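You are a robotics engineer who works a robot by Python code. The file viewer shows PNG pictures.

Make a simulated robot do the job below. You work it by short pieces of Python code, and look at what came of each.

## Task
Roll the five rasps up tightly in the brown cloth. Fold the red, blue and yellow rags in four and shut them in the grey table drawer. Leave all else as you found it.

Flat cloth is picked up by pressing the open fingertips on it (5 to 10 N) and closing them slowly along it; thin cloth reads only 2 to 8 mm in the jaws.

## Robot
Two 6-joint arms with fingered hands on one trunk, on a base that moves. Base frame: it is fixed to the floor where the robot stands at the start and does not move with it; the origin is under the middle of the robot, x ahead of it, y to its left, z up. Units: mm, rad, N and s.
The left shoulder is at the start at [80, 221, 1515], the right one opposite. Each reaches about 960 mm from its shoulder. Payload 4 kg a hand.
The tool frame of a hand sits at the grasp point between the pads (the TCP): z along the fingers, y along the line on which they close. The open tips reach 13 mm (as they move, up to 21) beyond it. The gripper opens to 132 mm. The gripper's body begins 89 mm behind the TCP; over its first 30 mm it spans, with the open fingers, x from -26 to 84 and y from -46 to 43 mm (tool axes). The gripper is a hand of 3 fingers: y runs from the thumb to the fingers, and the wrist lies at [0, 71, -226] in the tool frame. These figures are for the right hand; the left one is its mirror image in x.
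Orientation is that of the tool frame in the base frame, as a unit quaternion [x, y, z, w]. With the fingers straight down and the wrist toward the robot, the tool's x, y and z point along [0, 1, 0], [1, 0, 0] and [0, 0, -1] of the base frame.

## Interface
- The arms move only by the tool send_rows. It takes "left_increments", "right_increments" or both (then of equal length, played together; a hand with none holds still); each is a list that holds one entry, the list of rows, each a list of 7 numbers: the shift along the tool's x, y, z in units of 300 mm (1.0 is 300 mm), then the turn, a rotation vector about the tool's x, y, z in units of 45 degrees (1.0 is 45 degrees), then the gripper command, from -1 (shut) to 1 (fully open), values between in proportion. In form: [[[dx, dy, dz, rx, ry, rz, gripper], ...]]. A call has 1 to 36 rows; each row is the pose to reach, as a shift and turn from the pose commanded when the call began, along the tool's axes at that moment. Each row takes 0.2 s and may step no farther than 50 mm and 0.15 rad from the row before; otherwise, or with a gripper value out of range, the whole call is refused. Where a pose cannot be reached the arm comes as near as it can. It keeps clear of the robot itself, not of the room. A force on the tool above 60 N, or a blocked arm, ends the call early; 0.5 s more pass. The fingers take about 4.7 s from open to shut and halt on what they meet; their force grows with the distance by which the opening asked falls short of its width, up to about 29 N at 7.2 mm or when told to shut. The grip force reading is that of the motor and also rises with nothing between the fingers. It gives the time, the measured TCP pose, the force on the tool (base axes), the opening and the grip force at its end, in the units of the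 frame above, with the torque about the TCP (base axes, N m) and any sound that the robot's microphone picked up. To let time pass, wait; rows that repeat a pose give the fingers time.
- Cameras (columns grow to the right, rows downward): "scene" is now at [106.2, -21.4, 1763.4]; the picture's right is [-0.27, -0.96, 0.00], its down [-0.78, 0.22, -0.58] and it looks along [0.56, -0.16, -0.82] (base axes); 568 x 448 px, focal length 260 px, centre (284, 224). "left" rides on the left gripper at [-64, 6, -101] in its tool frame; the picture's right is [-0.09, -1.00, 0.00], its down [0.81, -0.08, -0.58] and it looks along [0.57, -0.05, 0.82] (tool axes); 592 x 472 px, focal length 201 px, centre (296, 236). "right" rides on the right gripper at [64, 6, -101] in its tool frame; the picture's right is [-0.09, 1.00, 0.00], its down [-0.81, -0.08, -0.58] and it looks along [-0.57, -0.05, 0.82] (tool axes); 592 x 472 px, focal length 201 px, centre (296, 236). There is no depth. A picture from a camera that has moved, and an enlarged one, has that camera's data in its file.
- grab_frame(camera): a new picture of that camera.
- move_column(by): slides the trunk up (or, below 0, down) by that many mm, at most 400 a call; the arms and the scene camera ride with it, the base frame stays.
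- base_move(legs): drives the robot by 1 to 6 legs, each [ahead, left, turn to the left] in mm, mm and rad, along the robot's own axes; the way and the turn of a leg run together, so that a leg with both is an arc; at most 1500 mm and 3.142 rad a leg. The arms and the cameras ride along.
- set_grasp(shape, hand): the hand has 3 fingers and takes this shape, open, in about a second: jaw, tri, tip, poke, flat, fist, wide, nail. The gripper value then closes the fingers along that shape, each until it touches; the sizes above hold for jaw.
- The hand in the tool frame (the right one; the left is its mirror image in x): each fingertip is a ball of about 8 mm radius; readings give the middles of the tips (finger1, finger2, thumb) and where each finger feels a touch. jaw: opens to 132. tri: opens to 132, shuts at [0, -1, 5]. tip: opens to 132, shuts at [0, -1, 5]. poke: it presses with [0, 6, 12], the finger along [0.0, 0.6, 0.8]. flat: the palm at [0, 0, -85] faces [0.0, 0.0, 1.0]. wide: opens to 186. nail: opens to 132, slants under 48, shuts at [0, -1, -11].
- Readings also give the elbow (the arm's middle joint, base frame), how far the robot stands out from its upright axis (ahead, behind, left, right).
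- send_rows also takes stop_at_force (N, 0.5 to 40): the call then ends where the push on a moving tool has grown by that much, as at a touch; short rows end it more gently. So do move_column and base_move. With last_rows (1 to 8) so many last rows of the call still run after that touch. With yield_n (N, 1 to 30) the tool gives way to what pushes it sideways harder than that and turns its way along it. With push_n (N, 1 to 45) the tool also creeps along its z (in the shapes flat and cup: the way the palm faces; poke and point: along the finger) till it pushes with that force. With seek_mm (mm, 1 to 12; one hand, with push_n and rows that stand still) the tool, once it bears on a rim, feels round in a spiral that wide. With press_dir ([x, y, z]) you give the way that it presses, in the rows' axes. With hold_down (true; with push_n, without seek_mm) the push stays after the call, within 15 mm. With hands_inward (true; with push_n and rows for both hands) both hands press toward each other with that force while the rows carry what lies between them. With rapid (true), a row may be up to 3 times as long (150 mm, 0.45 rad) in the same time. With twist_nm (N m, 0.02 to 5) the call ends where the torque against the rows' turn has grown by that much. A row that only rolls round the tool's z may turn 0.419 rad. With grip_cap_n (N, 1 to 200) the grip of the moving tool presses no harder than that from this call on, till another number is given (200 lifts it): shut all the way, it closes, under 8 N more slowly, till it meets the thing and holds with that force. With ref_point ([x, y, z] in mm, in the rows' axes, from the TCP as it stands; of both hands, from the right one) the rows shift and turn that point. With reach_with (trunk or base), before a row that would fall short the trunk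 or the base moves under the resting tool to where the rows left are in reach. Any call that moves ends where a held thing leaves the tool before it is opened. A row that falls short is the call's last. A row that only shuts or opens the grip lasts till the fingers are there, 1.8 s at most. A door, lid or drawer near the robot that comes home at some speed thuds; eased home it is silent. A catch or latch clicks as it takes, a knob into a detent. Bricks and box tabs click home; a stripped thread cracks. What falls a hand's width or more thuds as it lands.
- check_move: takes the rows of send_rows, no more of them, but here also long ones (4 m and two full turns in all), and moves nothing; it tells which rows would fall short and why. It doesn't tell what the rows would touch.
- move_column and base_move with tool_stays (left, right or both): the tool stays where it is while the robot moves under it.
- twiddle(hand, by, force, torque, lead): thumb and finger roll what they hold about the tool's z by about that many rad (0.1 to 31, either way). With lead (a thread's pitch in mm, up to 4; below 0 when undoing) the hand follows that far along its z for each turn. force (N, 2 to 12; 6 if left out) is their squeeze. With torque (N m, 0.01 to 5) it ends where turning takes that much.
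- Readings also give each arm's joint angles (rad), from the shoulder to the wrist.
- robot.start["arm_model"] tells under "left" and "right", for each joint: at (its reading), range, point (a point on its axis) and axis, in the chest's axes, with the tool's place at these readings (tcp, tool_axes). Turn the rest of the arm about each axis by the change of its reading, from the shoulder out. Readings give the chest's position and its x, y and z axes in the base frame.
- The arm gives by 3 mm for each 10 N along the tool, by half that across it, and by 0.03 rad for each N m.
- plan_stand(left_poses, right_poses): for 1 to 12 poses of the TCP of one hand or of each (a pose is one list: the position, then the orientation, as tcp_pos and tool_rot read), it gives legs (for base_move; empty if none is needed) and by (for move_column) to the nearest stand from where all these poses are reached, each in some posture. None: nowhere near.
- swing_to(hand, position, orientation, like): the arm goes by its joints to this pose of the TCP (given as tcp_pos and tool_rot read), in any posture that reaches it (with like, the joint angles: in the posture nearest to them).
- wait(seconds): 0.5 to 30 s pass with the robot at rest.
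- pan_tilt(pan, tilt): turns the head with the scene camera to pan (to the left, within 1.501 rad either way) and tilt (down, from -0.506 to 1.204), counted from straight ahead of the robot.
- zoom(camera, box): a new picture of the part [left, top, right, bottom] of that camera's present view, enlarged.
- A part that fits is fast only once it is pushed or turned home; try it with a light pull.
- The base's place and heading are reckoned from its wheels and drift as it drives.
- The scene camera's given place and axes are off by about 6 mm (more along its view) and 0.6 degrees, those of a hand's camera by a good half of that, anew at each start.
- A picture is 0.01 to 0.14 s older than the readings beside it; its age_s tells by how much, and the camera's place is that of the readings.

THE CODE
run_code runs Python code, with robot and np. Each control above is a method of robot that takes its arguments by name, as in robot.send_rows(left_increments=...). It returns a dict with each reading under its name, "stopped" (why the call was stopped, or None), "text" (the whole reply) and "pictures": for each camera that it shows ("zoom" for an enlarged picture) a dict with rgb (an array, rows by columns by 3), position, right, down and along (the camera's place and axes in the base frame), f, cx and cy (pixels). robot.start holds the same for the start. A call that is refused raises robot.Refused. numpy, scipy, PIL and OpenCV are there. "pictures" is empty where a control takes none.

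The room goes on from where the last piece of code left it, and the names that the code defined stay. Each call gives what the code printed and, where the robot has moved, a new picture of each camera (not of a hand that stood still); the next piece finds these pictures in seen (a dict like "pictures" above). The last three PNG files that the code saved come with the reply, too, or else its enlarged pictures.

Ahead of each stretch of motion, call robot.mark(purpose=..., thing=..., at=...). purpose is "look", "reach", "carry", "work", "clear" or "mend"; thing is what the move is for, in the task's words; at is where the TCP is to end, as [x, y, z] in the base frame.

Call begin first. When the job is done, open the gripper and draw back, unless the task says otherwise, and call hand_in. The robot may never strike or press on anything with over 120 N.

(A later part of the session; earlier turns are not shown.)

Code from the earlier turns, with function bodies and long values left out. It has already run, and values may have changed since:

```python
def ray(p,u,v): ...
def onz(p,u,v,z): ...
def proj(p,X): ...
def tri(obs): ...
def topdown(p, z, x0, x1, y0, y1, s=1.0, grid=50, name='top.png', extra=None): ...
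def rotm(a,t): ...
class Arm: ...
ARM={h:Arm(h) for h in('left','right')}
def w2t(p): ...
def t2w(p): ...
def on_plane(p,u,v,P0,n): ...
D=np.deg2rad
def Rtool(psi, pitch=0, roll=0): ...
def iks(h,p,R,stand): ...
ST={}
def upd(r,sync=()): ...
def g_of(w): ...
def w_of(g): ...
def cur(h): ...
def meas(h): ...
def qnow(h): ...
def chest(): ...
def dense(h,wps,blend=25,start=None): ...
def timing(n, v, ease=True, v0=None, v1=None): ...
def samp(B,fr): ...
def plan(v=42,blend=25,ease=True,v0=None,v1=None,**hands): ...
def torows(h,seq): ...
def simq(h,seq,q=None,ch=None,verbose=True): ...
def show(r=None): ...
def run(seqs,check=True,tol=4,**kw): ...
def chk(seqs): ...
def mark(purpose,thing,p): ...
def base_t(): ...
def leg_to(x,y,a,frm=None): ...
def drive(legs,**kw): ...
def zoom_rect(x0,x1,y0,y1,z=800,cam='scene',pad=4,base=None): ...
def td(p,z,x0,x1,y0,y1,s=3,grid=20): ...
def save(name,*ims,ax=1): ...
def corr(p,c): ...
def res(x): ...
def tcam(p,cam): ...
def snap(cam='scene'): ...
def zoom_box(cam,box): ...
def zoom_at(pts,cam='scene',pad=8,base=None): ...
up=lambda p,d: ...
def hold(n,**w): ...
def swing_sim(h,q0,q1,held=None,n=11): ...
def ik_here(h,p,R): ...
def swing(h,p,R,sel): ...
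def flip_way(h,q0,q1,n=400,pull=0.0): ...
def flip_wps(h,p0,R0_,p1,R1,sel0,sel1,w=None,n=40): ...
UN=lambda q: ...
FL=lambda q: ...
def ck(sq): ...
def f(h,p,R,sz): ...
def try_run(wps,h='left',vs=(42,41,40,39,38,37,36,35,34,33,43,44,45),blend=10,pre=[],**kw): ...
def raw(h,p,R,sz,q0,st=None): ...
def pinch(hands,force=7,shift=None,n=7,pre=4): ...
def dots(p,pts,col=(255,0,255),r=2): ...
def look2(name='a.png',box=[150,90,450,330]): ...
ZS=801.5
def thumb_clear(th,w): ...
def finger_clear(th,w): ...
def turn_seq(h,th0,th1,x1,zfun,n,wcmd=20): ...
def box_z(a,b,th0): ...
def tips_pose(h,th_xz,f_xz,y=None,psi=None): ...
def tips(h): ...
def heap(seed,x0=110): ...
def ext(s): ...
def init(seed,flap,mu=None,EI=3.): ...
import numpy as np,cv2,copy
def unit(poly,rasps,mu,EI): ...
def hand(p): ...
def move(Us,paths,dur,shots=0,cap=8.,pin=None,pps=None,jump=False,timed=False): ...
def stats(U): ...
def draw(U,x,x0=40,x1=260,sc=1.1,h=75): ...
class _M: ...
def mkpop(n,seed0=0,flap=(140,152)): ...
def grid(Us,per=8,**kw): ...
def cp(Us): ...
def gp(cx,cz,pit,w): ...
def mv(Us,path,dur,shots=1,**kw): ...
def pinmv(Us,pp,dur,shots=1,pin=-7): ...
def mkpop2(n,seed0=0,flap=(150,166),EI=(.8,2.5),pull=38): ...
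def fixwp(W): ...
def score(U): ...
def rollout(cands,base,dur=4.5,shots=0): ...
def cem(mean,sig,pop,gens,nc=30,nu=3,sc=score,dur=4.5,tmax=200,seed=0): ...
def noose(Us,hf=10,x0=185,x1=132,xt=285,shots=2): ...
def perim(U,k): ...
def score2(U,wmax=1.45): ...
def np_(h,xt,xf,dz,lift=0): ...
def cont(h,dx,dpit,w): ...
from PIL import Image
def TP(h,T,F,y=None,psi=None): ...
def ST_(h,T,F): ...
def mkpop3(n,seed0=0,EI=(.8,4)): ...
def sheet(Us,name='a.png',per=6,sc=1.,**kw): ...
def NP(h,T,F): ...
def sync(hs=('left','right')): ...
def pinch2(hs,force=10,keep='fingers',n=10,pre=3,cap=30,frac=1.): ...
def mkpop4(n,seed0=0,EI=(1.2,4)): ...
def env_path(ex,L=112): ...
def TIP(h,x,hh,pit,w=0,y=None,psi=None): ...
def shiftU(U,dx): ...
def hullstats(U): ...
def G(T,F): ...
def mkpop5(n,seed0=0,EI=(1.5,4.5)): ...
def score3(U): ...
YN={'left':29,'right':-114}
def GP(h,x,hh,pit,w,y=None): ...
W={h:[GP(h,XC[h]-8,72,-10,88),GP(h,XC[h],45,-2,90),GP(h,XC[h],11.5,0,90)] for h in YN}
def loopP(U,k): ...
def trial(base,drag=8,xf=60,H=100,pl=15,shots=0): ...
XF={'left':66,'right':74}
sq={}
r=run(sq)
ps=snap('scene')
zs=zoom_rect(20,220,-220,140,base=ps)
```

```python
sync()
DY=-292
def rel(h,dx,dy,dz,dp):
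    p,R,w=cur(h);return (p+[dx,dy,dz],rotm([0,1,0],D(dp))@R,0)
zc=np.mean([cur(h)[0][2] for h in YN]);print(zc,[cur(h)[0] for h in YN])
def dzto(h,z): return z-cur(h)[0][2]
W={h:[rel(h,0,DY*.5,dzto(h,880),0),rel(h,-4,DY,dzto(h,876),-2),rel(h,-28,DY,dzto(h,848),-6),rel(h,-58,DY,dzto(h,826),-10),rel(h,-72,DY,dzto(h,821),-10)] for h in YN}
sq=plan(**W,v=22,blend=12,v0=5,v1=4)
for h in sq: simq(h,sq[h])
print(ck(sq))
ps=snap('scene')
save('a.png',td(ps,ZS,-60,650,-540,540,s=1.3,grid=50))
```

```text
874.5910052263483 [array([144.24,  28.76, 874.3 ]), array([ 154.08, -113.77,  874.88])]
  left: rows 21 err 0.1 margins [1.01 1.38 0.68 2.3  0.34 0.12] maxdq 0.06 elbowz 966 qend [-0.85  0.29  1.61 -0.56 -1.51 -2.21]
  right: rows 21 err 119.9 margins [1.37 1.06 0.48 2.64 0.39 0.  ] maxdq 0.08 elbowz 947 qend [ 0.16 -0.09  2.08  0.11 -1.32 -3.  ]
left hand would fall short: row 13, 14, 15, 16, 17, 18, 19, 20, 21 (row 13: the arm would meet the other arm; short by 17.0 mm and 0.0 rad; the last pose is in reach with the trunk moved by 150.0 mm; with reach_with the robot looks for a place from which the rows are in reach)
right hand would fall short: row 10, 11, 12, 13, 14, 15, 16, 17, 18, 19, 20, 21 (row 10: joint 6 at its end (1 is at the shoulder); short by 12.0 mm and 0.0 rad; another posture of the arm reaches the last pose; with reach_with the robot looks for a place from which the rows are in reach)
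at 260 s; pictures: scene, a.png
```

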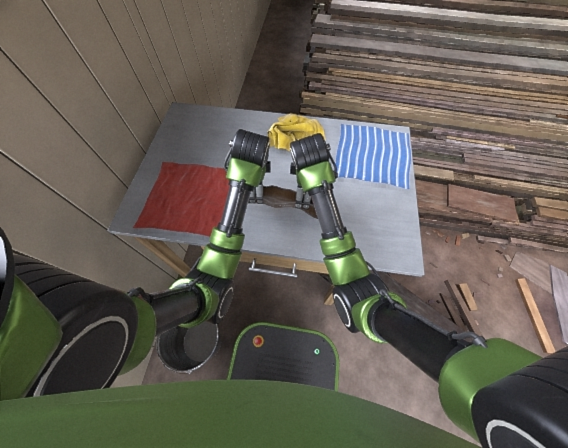

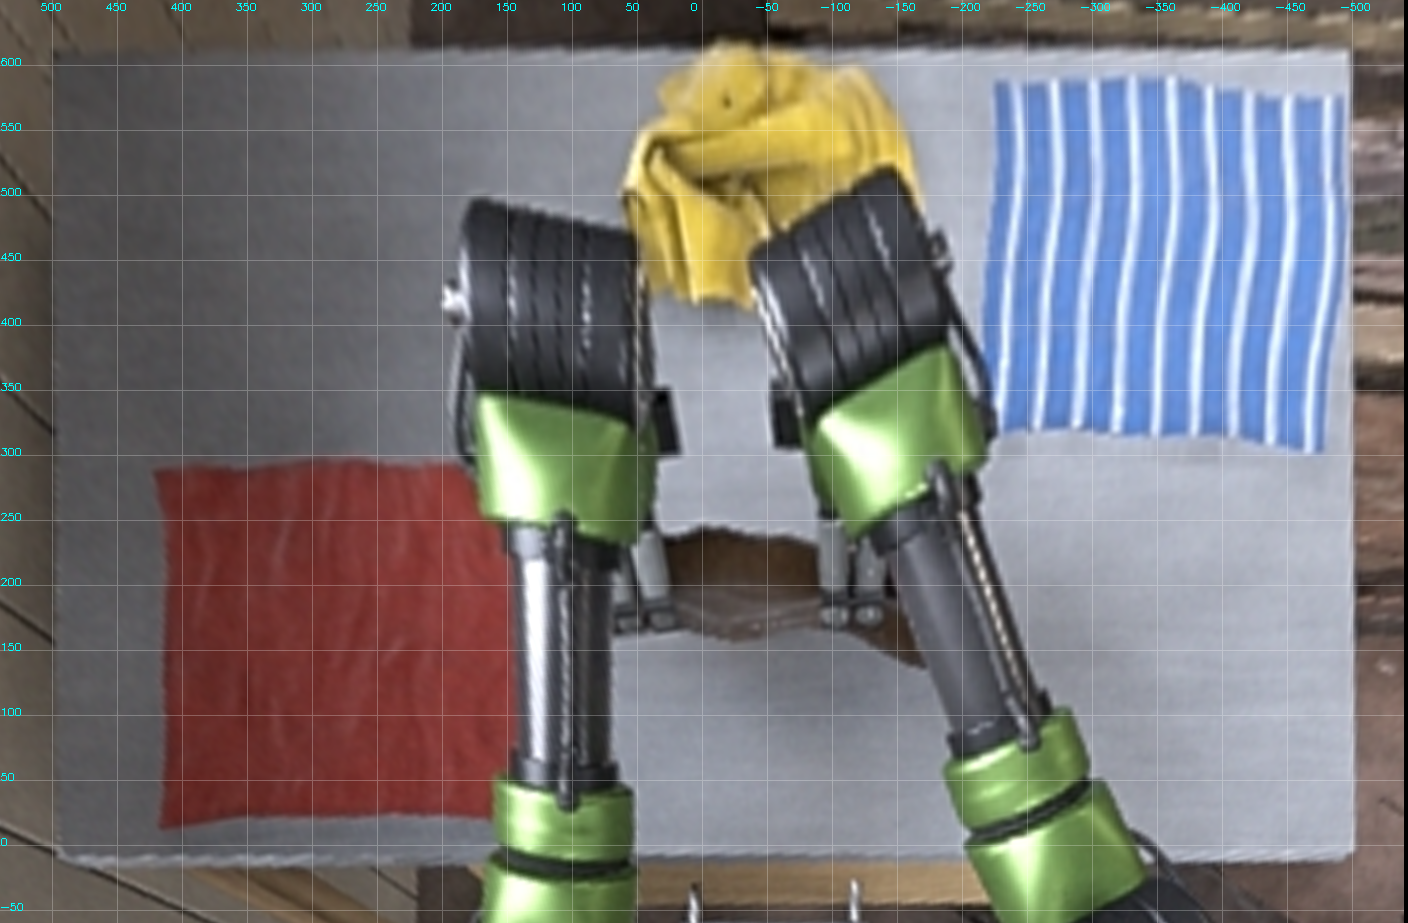

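```python
C0=(cur('left')[0]+cur('right')[0])/2
def rig(h,c,yaw,dp,w=0):
    p,R,_=cur(h);Rz=rotm([0,0,1],D(yaw));d=p-C0;d[2]=0
    return (np.array(c,float)+Rz@d,Rz@rotm([0,1,0],D(dp))@R,w)
def carry(yaw,cx,cy):
    u=rotm([0,0,1],D(yaw))@np.array([1.,0,0]);E=np.array([cx,cy,0.])
    pts=[((C0+E+u*68)/2*[1,1,0]+[12,0,880],yaw*.55,0),(E+u*68+[0,0,876],yaw,-2),(E+u*44+[0,0,848],yaw,-6),(E+u*14+[0,0,826],yaw,-10),(E+[0,0,821],yaw,-10)]
    return {h:[rig(h,*q) for q in pts] for h in YN}
for yaw,cx,cy in((-15,105,-335),(-20,110,-335),(-25,115,-335)):
    W=carry(yaw,cx,cy);sq=plan(**W,v=22,blend=12,v0=5,v1=4)
    for h in sq: simq(h,sq[h])
    print(yaw,ck(sq))
```

```text
left: rows 22 err 0.1 margins [1.1  1.38 0.68 2.46 0.37 0.11] maxdq 0.07 elbowz 966 qend [-0.76  0.34  1.53 -0.41 -1.33 -2.5 ]
  right: rows 22 err 16.8 margins [1.37 1.07 0.5  2.64 0.39 0.  ] maxdq 0.08 elbowz 947 qend [ 0.1  -0.08  2.06 -0.09 -1.31 -3.  ]
-15 right hand would fall short: row 16, 17, 18 (row 16: joint 6 at its end (1 is at the shoulder); short by 20.0 mm and 0.017 rad; another posture of the arm reaches the last pose; with reach_with the robot looks for a place from which the rows are in reach)
  left: rows 23 err 0.1 margins [1.13 1.38 0.68 2.51 0.37 0.11] maxdq 0.07 elbowz 966 qend [-0.74  0.36  1.51 -0.35 -1.29 -2.6 ]
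  right: rows 23 err 0.0 margins [1.37 1.07 0.5  2.64 0.38 0.03] maxdq 0.07 elbowz 947 qend [ 0.08 -0.08  2.06 -0.16 -1.33 -2.91]
-20 every row is in reach
  left: rows 23 err 0.1 margins [1.15 1.38 0.68 2.58 0.37 0.11] maxdq 0.08 elbowz 966 qend [-0.72  0.38  1.48 -0.29 -1.25 -2.7 ]
  right: rows 23 err 0.0 margins [1.37 1.07 0.5  2.64 0.37 0.1 ] maxdq 0.07 elbowz 947 qend [ 0.06 -0.08  2.06 -0.23 -1.34 -2.8 ]
-25 every row is in reach
at 260 s; pictures: scene
```

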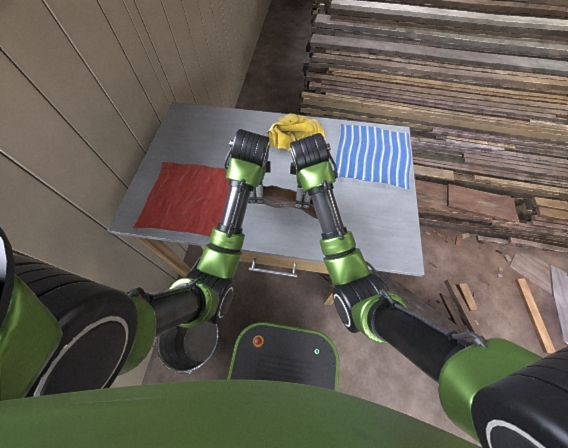

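```python
W=carry(-22,110,-337)
s1=plan(**{h:W[h][:3] for h in W},v=24,blend=14,v0=5,v1=7)
mark('carry','roll of rasps onto its tail',W['right'][-1][0])
print(ck(s1))
r=run(s1);show(r)
if not r['stopped']:
    s2=plan(**{h:W[h][3:] for h in W},v=6,blend=5,ease=False)
    r=run(s2,stop_at_force=7);show(r)
for h in W: print(h,tips(h)-[0,0,ZS])
al,ar=look2('b.png',[130,10,470,420])
```

```text
every row is in reach
  left: rows 19 err 0.1 margins [1.16 1.38 0.68 2.58 0.37 0.11] maxdq 0.07 elbowz 966 qend [-0.7   0.54  1.31 -0.28 -1.32 -2.68]
  right: rows 19 err 0.0 margins [1.37 1.24 0.6  2.64 0.37 0.05] maxdq 0.05 elbowz 954 qend [ 0.13  0.09  1.97 -0.14 -1.47 -2.93]
left: p [ 174.7 -287.1  848.4] z [-0.09  0.04 -1.  ] psi 167.3 w 11.5 gf 26.5 F [-0.5 -1.8 -1.7] dcmd [ 1.8 -1.5  0.4]
right: p [ 127.7 -422.7  847.6] z [-0.09  0.03 -1.  ] psi 159.0 w 22.9 gf 5.4 F [ 2.3  0.8 -1.7] dcmd [-0.9 -1.3 -0.4]
t 265.0 stopped None
   | left_touch: [-, -, [1.5, -1.8, -10.6]]
   | right_touch: [-, -, [0.2, -12.5, 8.7]]
   | left joints allow a turn about the tool's z of: [0.175, -1.745]
   | right joints allow a turn about the tool's z of: [0.873, 0.0]
   | stops so far: 1
  left: rows 9 err 0.1 margins [1.13 1.51 1.06 2.54 0.7  0.32] maxdq 0.02 elbowz 986 qend [-0.74  0.36  1.5  -0.32 -1.27 -2.64]
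  right: rows 9 err 0.1 margins [1.75 1.07 0.5  2.68 0.56 0.08] maxdq 0.02 elbowz 946 qend [ 0.07 -0.09  2.07 -0.19 -1.33 -2.87]
left: p [ 133.9 -269.4  820.9] z [-0.02  0.01 -1.  ] psi 166.8 w 11.5 gf 25.8 F [-0.8 -2.  -2.6] dcmd [ 1.7 -0.3 -0.1]
right: p [  86.9 -405.6  821.5] z [-0.03  0.01 -1.  ] psi 159.1 w 23.0 gf 4.9 F [2.3 1.  2.2] dcmd [-1.  -0.7  0.5]
t 268.3 stopped None
   | left_touch: [-, -, [1.3, -2.4, -11.1]]
   | right_touch: [-, -, [0.2, -12.4, 7.8]]
   | left joints allow a turn about the tool's z of: [0.175, -1.396]
   | right joints allow a turn about the tool's z of: [0.873, 0.0]
   | stops so far: 1
left [[ 127.6 -255.1   16.2]
 [ 120.7 -278.8   15.3]
 [ 137.3 -270.9   21.6]]
right [[  65.5 -410.1   15.4]
 [  73.4 -387.7   16.6]
 [ 102.4 -411.1   17.1]]
at 268 s; pictures: scene, right, left, b.png
```

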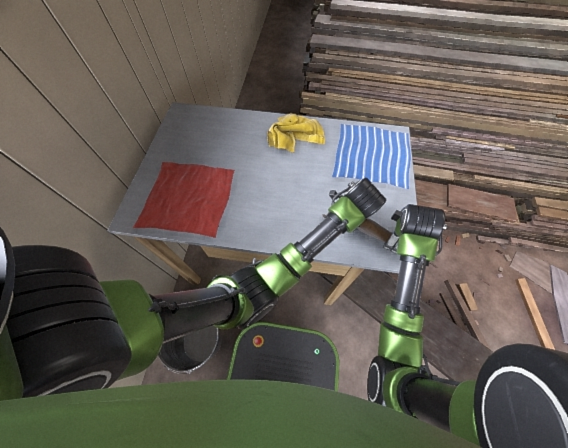

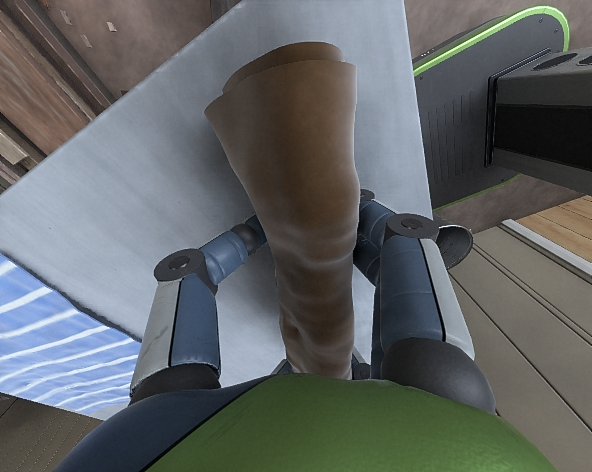

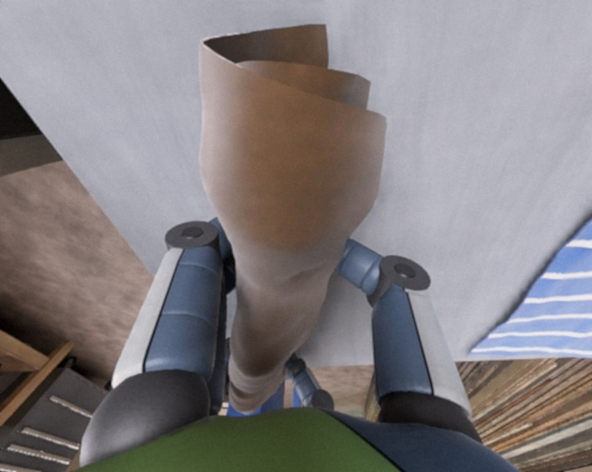

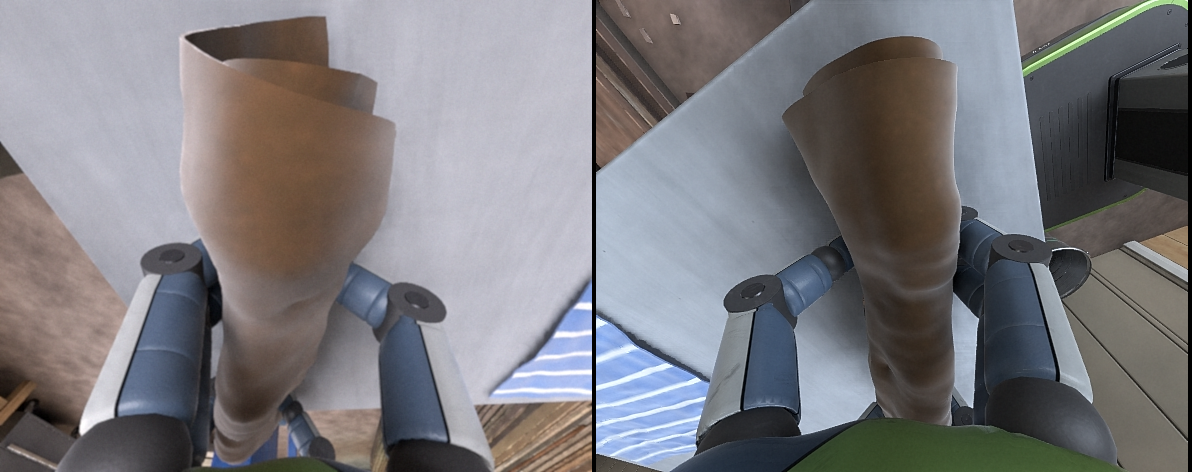

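```python
sq={}
for h in YN:
    p,R,_=cur(h);w0=ST[h+'_grip_width'];dz={'left':-6,'right':-3}[h]
    s=[(p+[0,0,dz*f_*(h=='left')],R,0) for f_ in(.5,1)]
    for k,w in enumerate(np.linspace(w0+2,80,13)): s.append((p+[0,0,dz*(1 if h=='left' else min(1,k/4))],R,w))
    sq[h]=s
mark('clear','roll of rasps',sq['right'][-1][0])
r=run(sq);show(r)
for h in W: print(h,tips(h)-[0,0,ZS])
al,ar=look2('b.png',[130,0,470,420])
```

```text
left: rows 15 err 0.0 margins [1.13 1.51 1.07 2.54 0.74 0.37] maxdq 0.01 elbowz 986 qend [-0.74  0.36  1.49 -0.33 -1.26 -2.63]
  right: rows 15 err 0.0 margins [1.79 1.07 0.5  2.68 0.67 0.13] maxdq 0.01 elbowz 947 qend [ 0.07 -0.09  2.06 -0.19 -1.32 -2.87]
left: p [ 134.1 -268.9  815.2] z [-0.02  0.01 -1.  ] psi 166.9 w 80.3 gf 0.1 F [ 0.2 -0.5  0.9] dcmd [2.  0.1 0.2]
right: p [  87.  -405.4  817.3] z [-0.03  0.01 -1.  ] psi 159.1 w 79.7 gf 0.0 F [ 0.2 -0.1  0.8] dcmd [-0.8 -0.4 -0.7]
t 274.7 stopped None
   | left_mean force: [-0.96, -0.61, 1.18]
   | right_mean force: [0.35, 0.17, 0.85]
   | left joints allow a turn about the tool's z of: [0.349, -1.571]
   | right joints allow a turn about the tool's z of: [0.873, 0.0]
   | stops so far: 1
left [[  90.4 -246.6    9.7]
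 [  84.1 -269.3    8.9]
 [ 183.7 -280.4    8.4]]
right [[  37.6 -399.4   11.6]
 [  46.6 -376.9   11.4]
 [ 131.9 -422.8   10.3]]
at 275 s; pictures: scene, right, left, b.png
```

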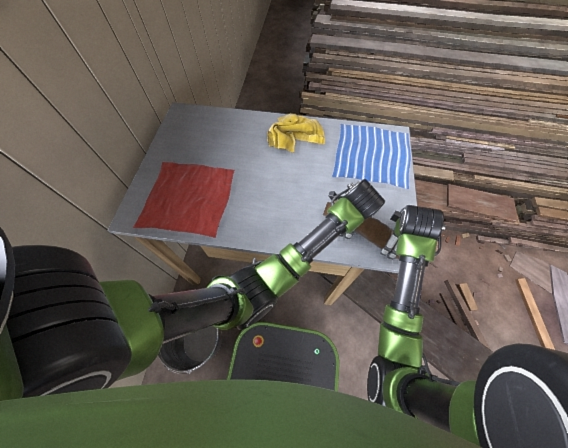

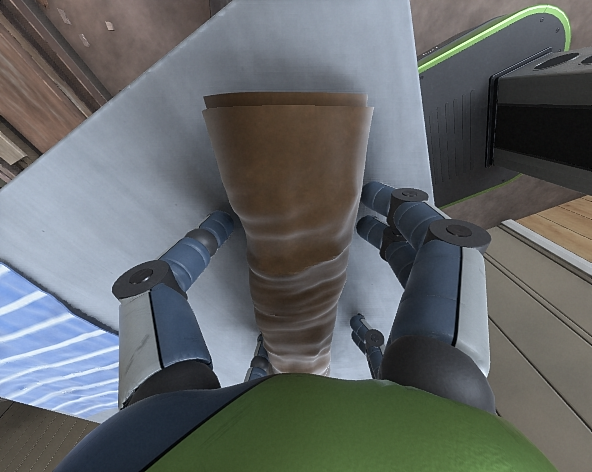

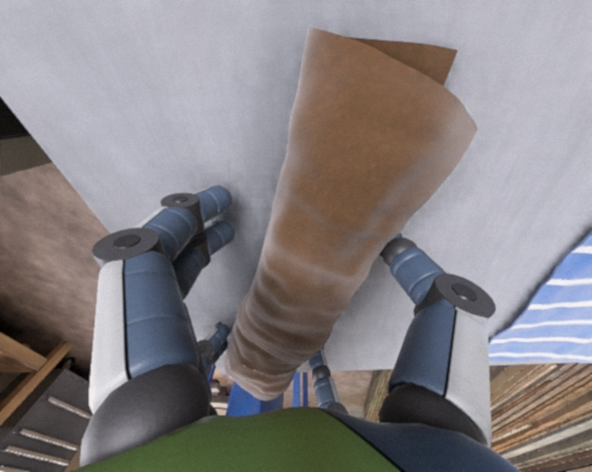

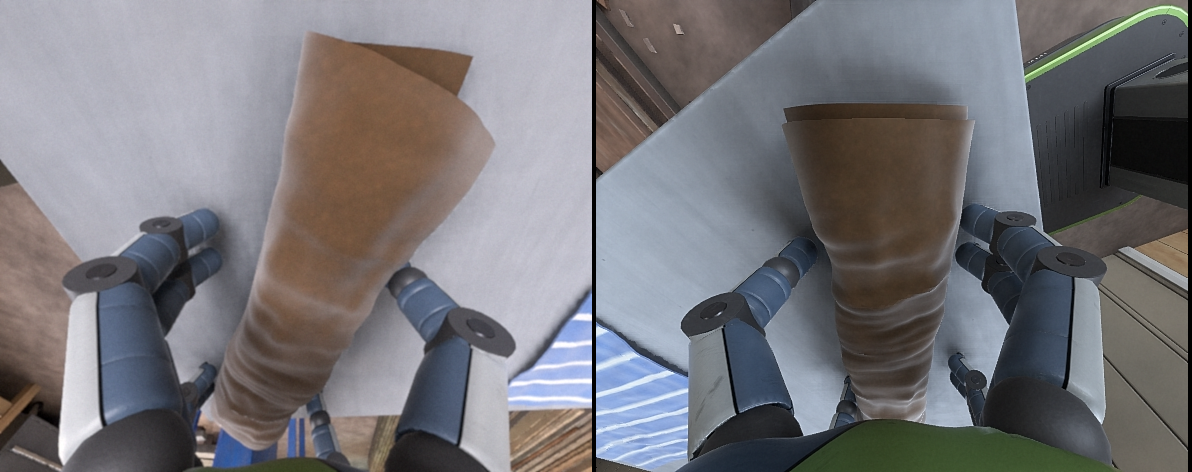

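```python
save('a.png',td(al,ZS+18,-10,240,-510,-160,s=2.8,grid=20),td(ar,ZS+18,-10,240,-510,-160,s=2.8,grid=20),ax=0)
print(al['position'],ar['position'])
```

```text
[ 145.44 -205.48  916.3 ] [  60.88 -465.2   921.05]
at 275 s; pictures: a.png
```

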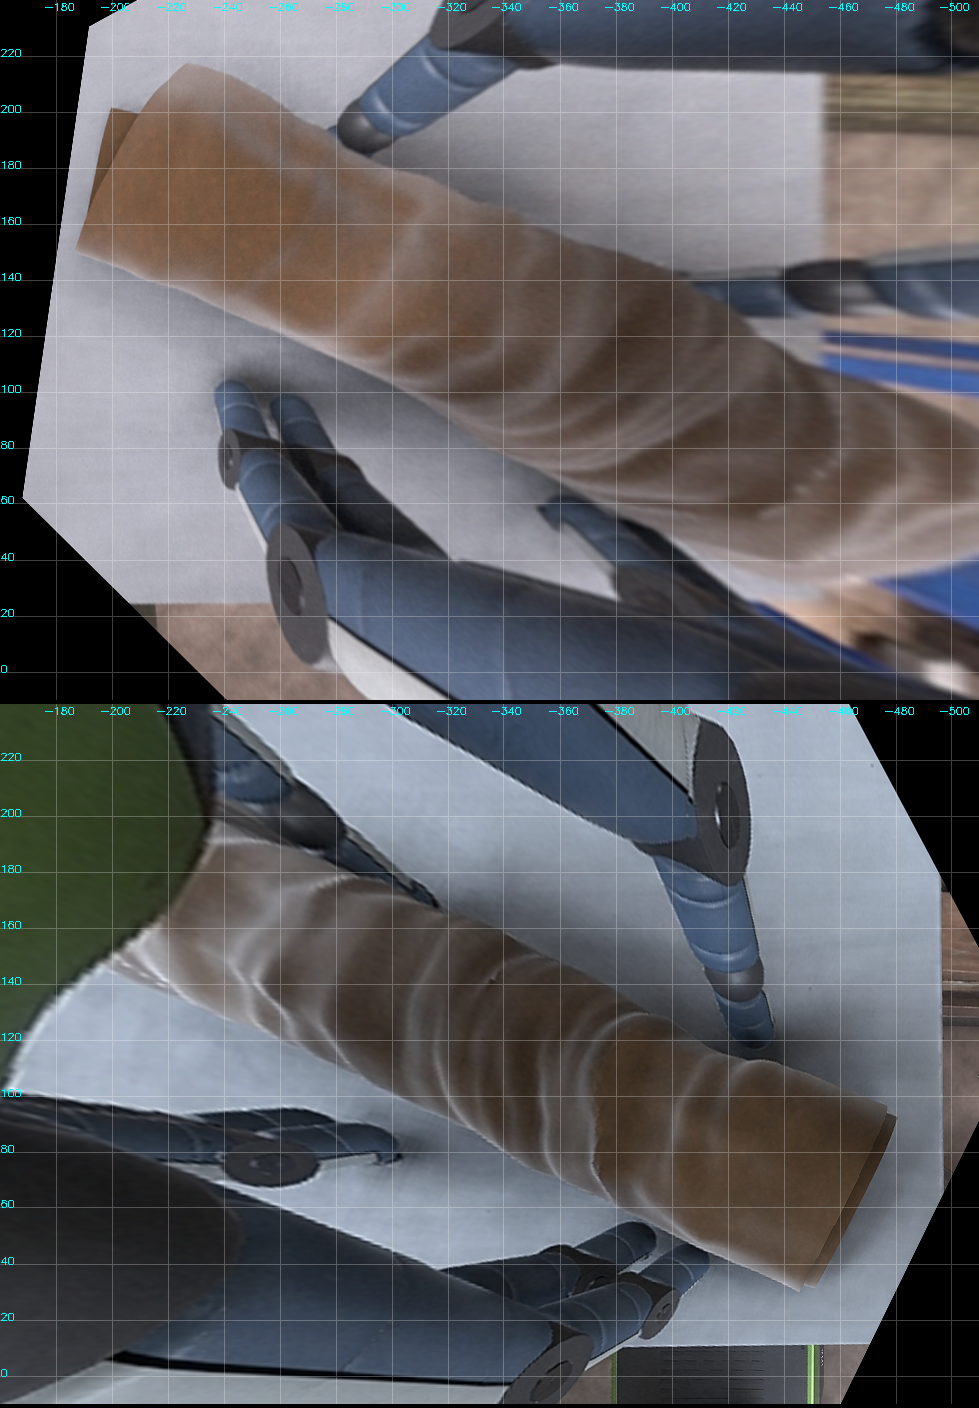

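```python
ps=snap('scene');zy=zoom_rect(390,620,-180,80,z=820,base=ps)
save('a.png',np.array(Image.fromarray(zy['rgb']).resize((1420,1120),Image.LANCZOS)))
save('b.png',td(zy,ZS+10,380,640,-190,90,s=4))
print(zy['position'])
bx_,by_,ba_=base_t();print(base_t(),chest()[0])
for sz in (1323,1272,1220,1170):
    out=[]
    for h,y,psi in(('left',0,190),('right',-165,185),('right',-346,165)):
        xs=[x for x in range(200,620,10) if any(abs(q[1])<.95 and min(ARM[h].margin(q))>.02 for q in iks(h,(x,y,816),Rtool(psi),(bx_,by_,sz,ba_)))]
        out.append(max(xs) if xs else None)
    print(sz,out)
```

```text
[-284.17 -125.8  1556.44]
(np.float64(-385.1750327978423), np.float64(-138.82273988664608), np.float64(0.0009517080692289515)) [ 440.2 -334.7 1323.4]
1323 [410, 390, 410]
1272 [420, 400, 420]
1220 [420, 400, 430]
1170 [420, 400, 420]
at 275 s; pictures: a.png, b.png
```

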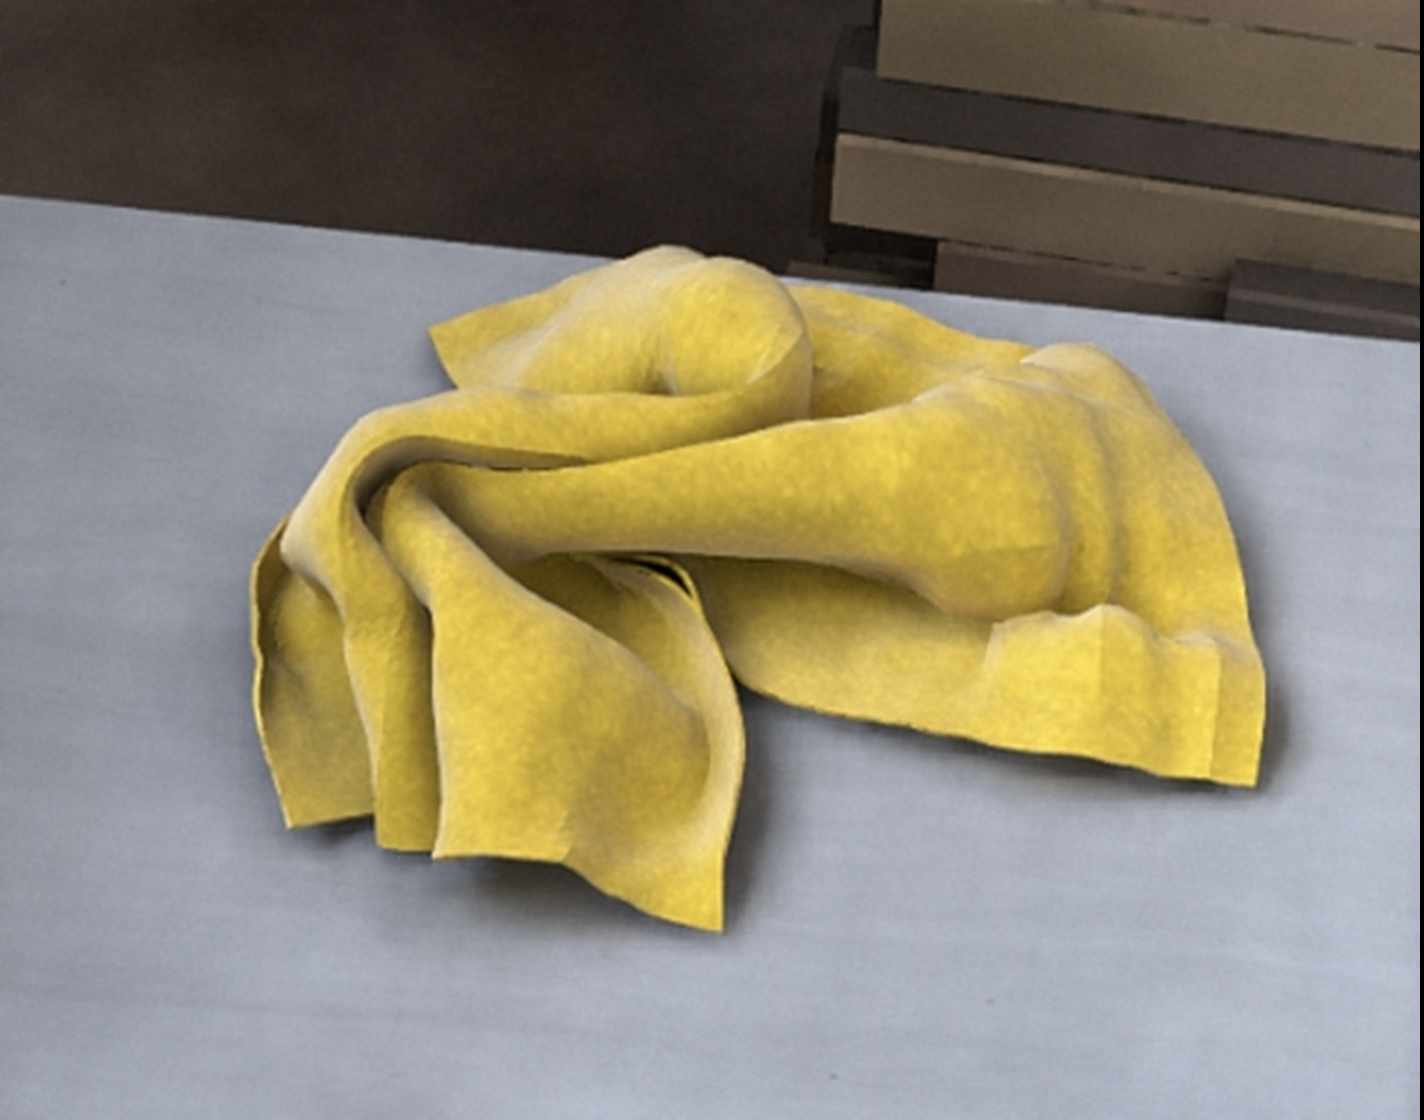

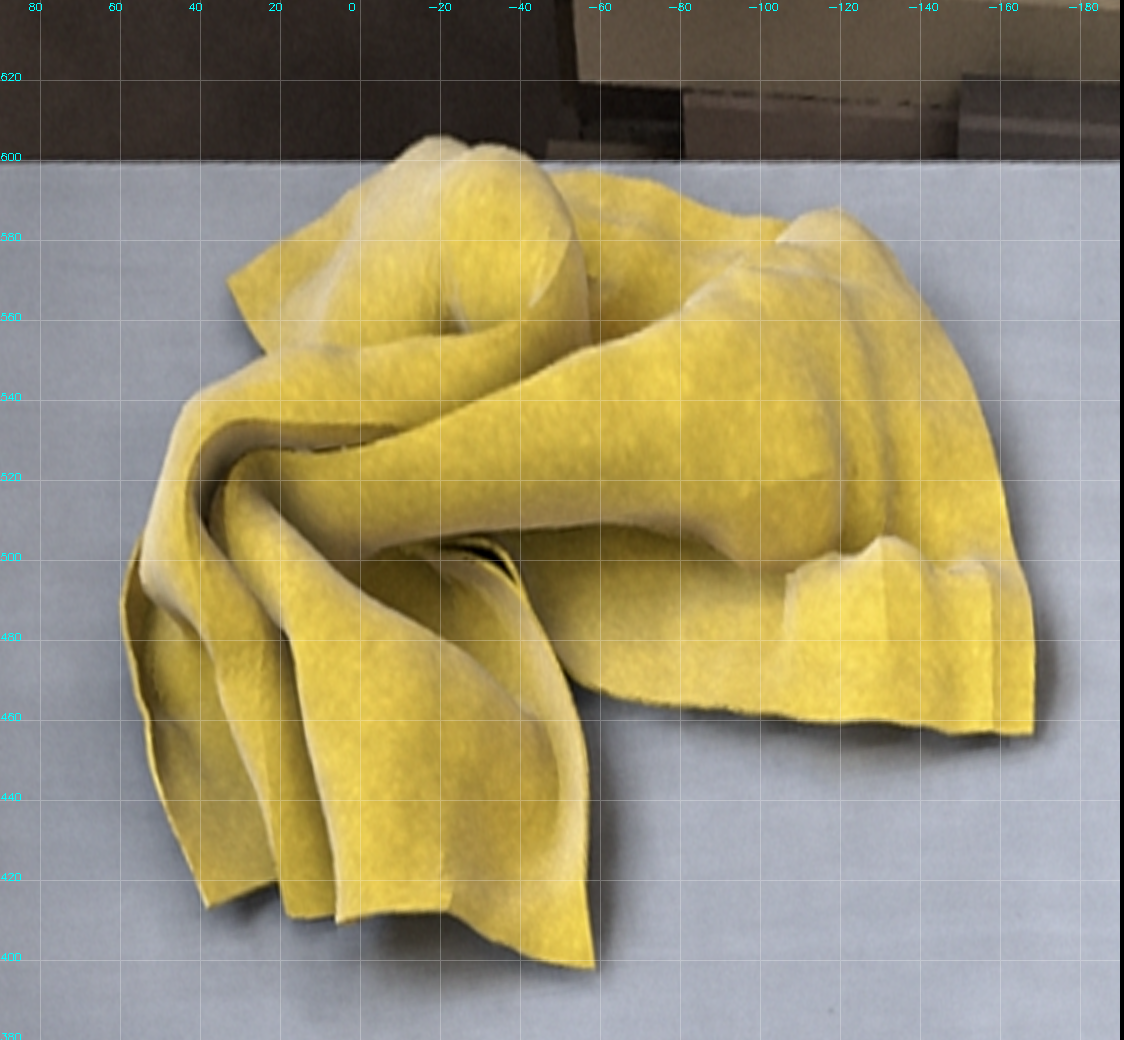

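```python
sync()
u=rotm([0,0,1],D(-22))@np.array([1.,0,0])
pL,RL,_=cur('left');pR,RR,_=cur('right')
a={'left':(pL+u*9+[0,0,1],RL,92),'right':(pR+[0,0,1],RR,92)}
s0={h:samp(dense(h,[a[h]],0),[.35,.7,1]) for h in a}
Wl=[(pL+u*10+[0,0,75],RL,92),((255,-10,925),Rtool(235),50)]
Wr=[(pR+[0,0,75],RR,92),((310,-200,925),Rtool(180),50)]
Bs={'left':dense('left',Wl,25,start=a['left']),'right':dense('right',Wr,25,start=a['right'])}
fr=timing(max(len(b) for b in Bs.values()),36,v0=10)
sq={h:s0[h]+samp(Bs[h],fr) for h in a}
for h in sq: simq(h,sq[h])
print(ck(sq));print([np.round(s[0]).tolist() for s in sq['left'][:9]],[np.round(s[0]).tolist() for s in sq['right'][:9]])
```

```text
left: rows 19 err 0.1 margins [1.14 1.52 0.92 2.19 0.25 0.32] maxdq 0.07 elbowz 988 qend [-0.29  0.54  1.53 -0.67 -1.76 -2.13]
  right: rows 19 err 0.0 margins [1.59 1.07 0.38 2.65 0.45 0.1 ] maxdq 0.09 elbowz 947 qend [-0.28  0.6   1.42 -0.18 -1.35 -2.88]
every row is in reach
[[137.0, -270.0, 816.0], [140.0, -271.0, 816.0], [142.0, -272.0, 816.0], [143.0, -272.0, 826.0], [143.0, -272.0, 845.0], [143.0, -272.0, 874.0], [149.0, -259.0, 892.0], [159.0, -236.0, 895.0], [169.0, -212.0, 898.0]] [[87.0, -405.0, 818.0], [87.0, -405.0, 818.0], [87.0, -405.0, 818.0], [87.0, -405.0, 826.0], [87.0, -405.0, 843.0], [87.0, -405.0, 868.0], [93.0, -399.0, 889.0], [111.0, -383.0, 896.0], [132.0, -364.0, 899.0]]
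at 275 s; pictures: scene
```

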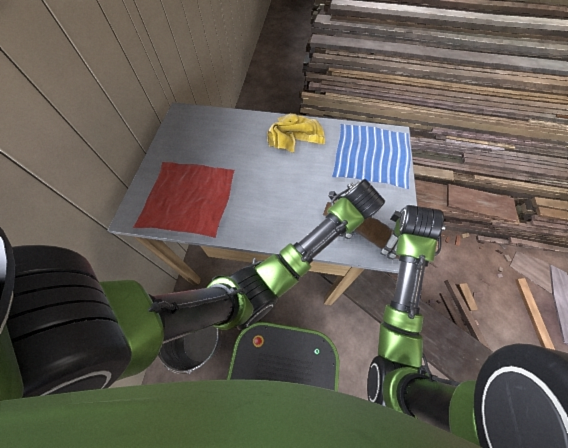

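```python
mark('reach','yellow rag',Wr[-1][0])
r=run(sq);show(r)
ps=snap('scene');zs=zoom_rect(0,240,-510,-170,base=ps)
save('a.png',np.array(Image.fromarray(zs['rgb']).resize((1136,896),Image.LANCZOS)))
save('b.png',td(zs,ZS+20,-10,250,-510,-160,s=3))
```

```text
left: rows 19 err 0.1 margins [1.14 1.52 0.92 2.19 0.25 0.32] maxdq 0.07 elbowz 988 qend [-0.29  0.54  1.53 -0.67 -1.76 -2.13]
  right: rows 19 err 0.0 margins [1.59 1.07 0.38 2.65 0.45 0.1 ] maxdq 0.09 elbowz 947 qend [-0.28  0.6   1.42 -0.18 -1.35 -2.88]
left: p [253.5 -10.3 924.8] z [ 0.  0. -1.] psi -124.8 w 50.0 gf 0.1 F [ 0.3 -0.2  0.5] dcmd [-1.5 -0.3 -0.2]
right: p [ 309.6 -199.5  926.7] z [ 0.01 -0.   -1.  ] psi 180.0 w 48.8 gf 0.0 F [-0.2  0.4  0.1] dcmd [-0.4  0.5  1.7]
t 280.1 stopped None
   | left joints allow a turn about the tool's z of: [0.873, -0.349]
   | right joints allow a turn about the tool's z of: [1.571, 0.0]
   | stops so far: 1
at 280 s; pictures: scene, right, left, a.png, b.png
```

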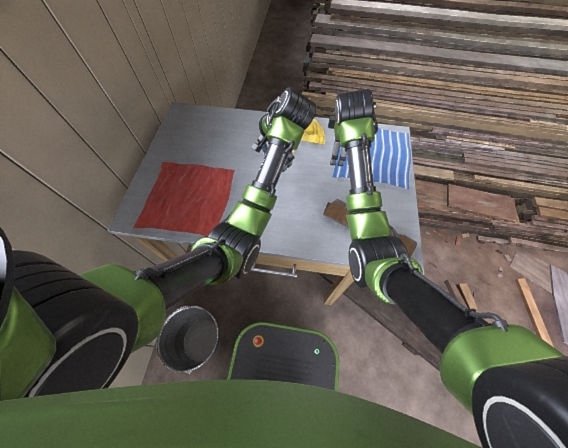

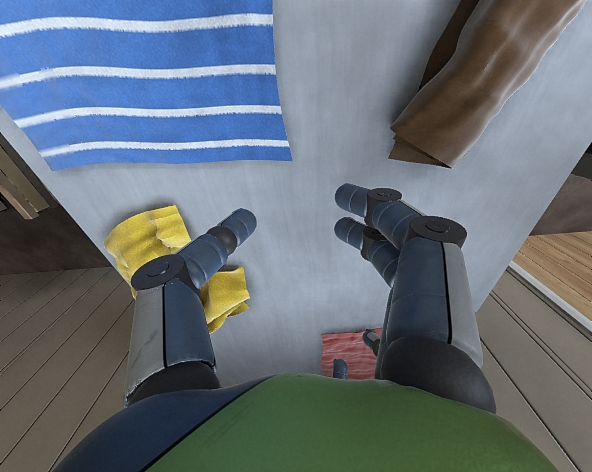

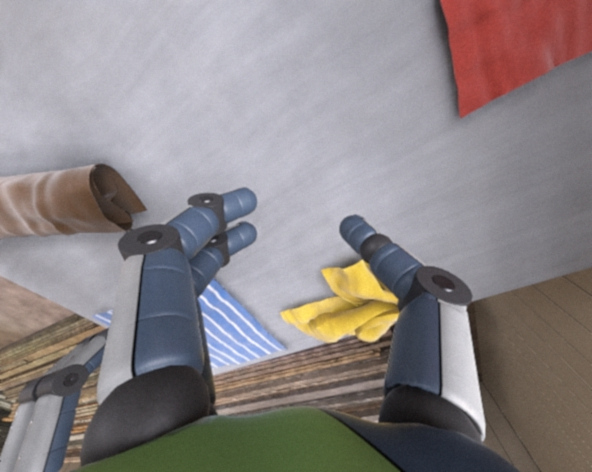

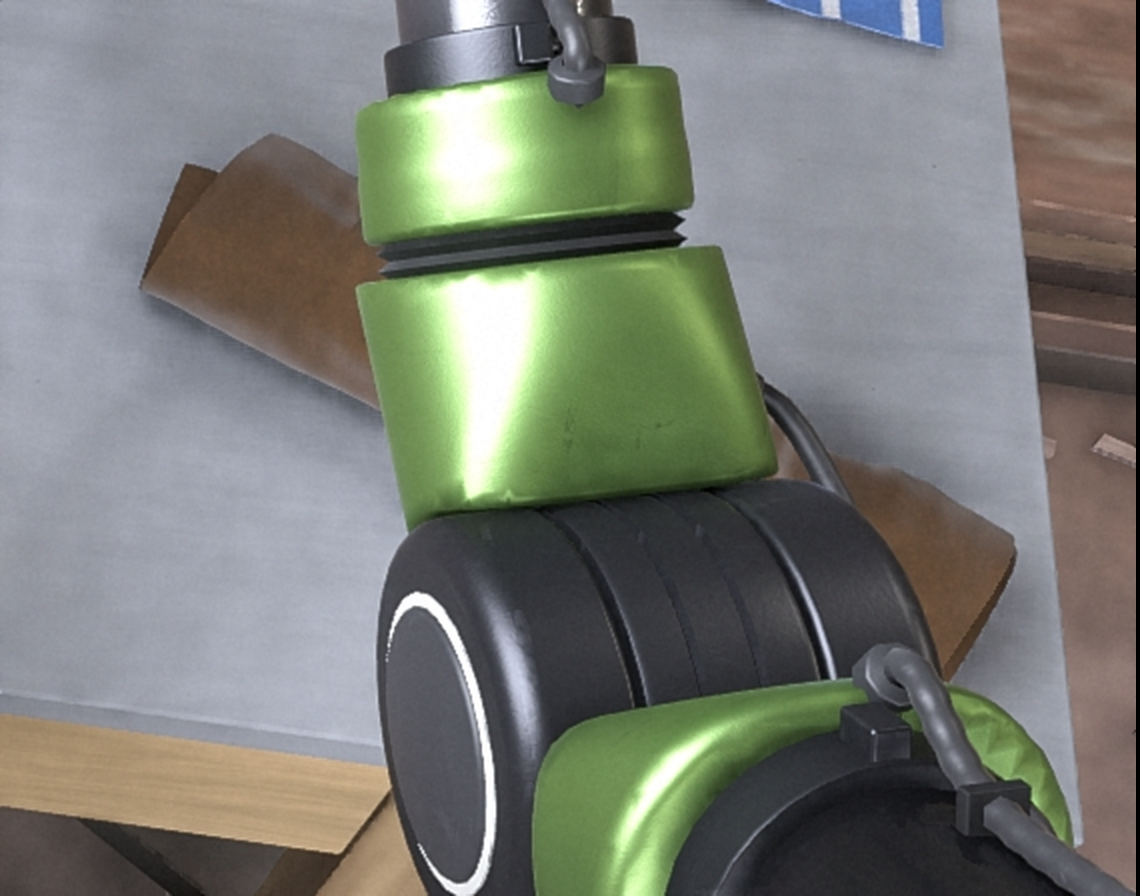

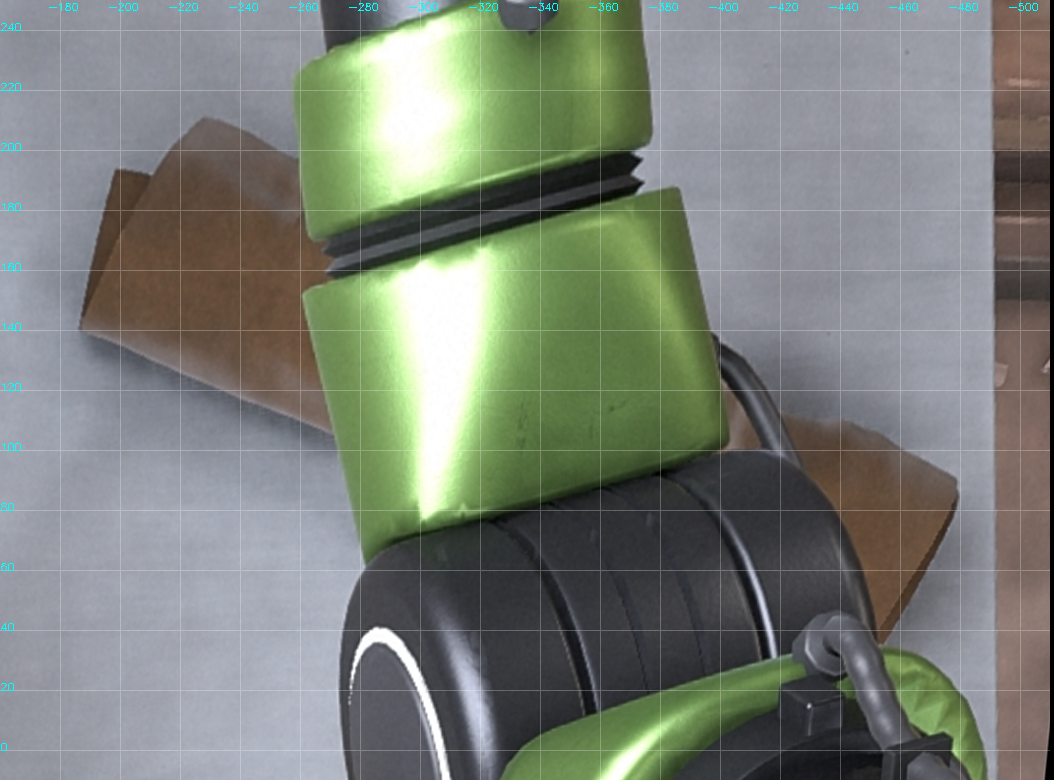

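```python
z1=zoom_box('left',[70,150,170,240]);z2=zoom_box('right',[370,0,592,180])
save('a.png',z1['rgb'],z2['rgb'])
z3=zoom_box('left',[0,130,170,260])
save('b.png',np.array(Image.fromarray(z1['rgb']).resize((1184,944),Image.LANCZOS)))
save('c.png',td(z2,ZS+2,0,260,-510,-160,s=3))
print(z1['position'],z2['position'])
```

```text
[ 197.38   21.47 1025.39] [ 303.34 -264.97 1029.96]
at 280 s; pictures: a.png, b.png, c.png
```

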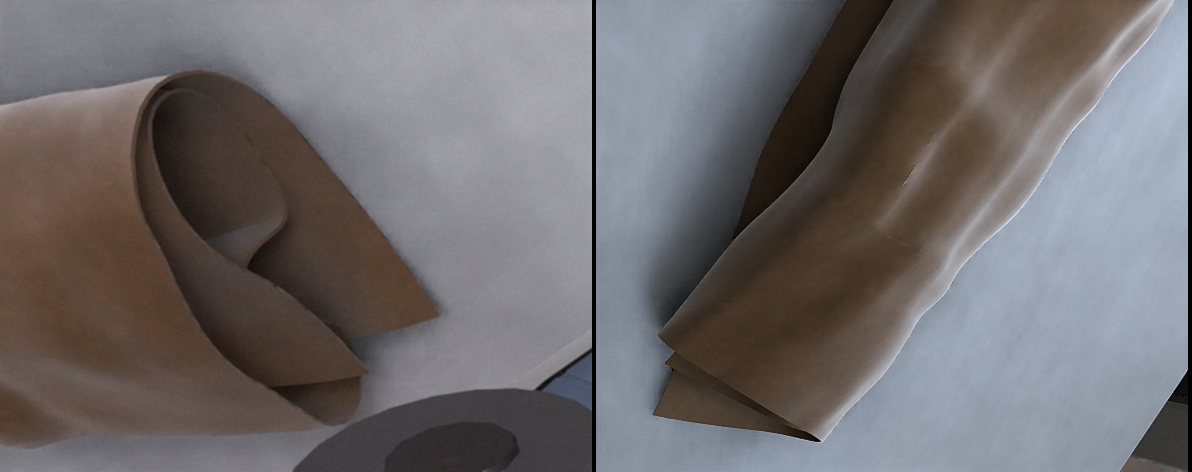

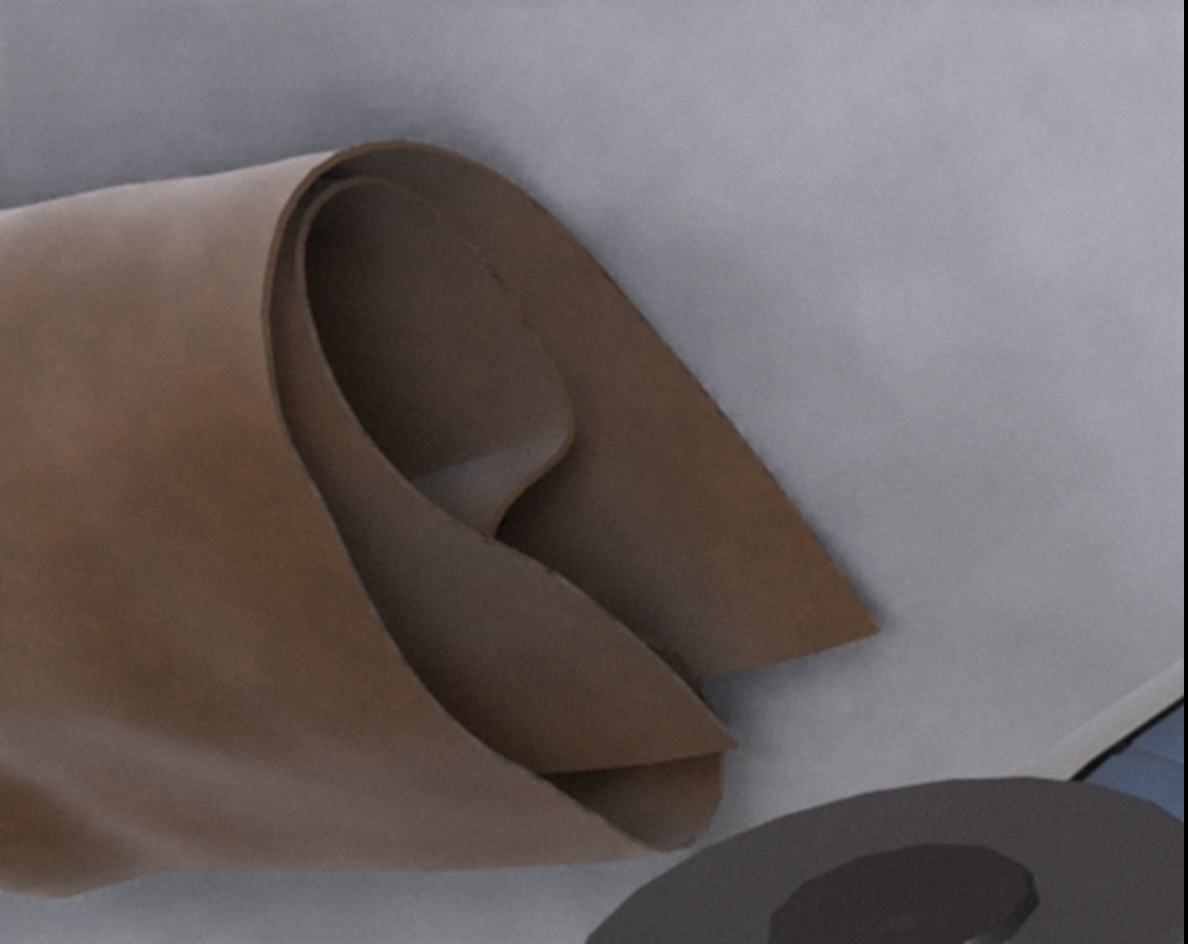

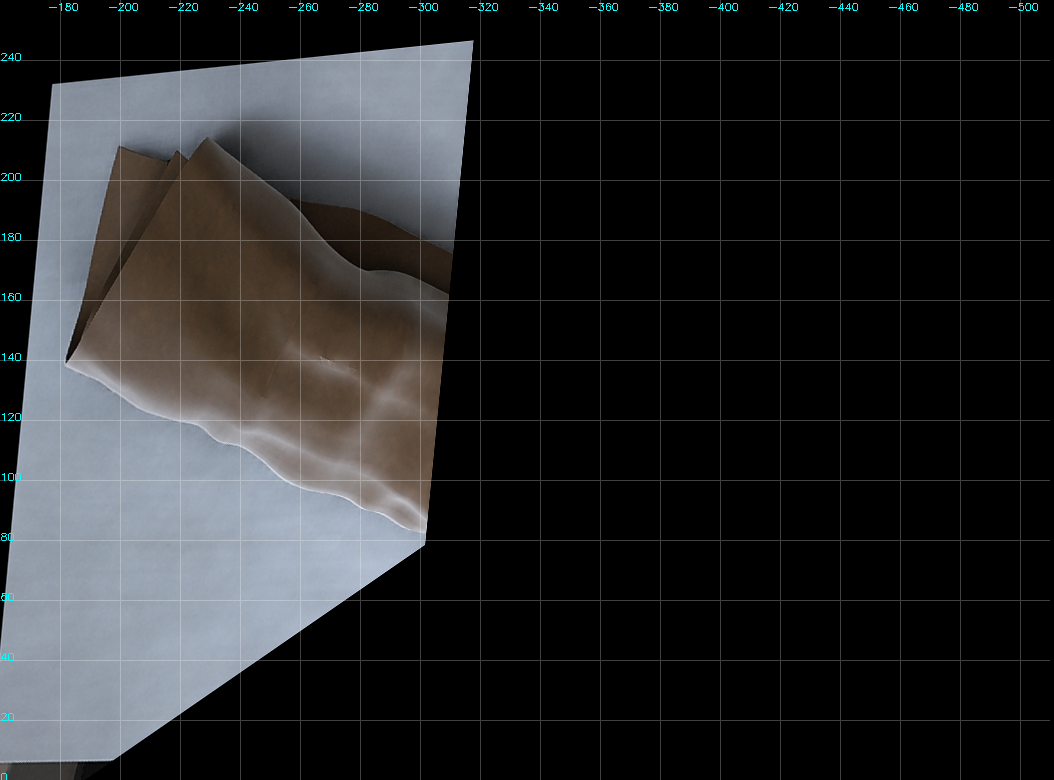

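```python
yl0=zoom_box('left',[270,240,420,360]);yr0=zoom_box('right',[90,190,270,340])
x0,y0,a0=base_t()
mark('reach','yellow rag',Wr[-1][0]+np.array([135,0,0]))
r=drive([leg_to(x0+135,y0,a0)])
yl=zoom_box('left',[200,120,470,380]);yr=zoom_box('right',[150,120,420,380])
save('a.png',yl0['rgb'],yr0['rgb'])
save('b.png',yl['rgb'],yr['rgb'])
```

```text
left: p [391.1  -6.6 925.4] z [ 0.  0. -1.] psi -124.7 w 50.0 gf 0.0 F [ 0.2 -0.4  0.4] dcmd [0. 0. 0.]
right: p [ 448.1 -196.3  927.3] z [ 0.01 -0.   -1.  ] psi -179.7 w 48.8 gf 0.1 F [0.7 0.1 0.3] dcmd [0. 0. 0.]
t 282.4 stopped None
   | stops so far: 1
base [-253.84 -135.86    0.01]
at 282 s; pictures: scene, right, left, a.png, b.png
```

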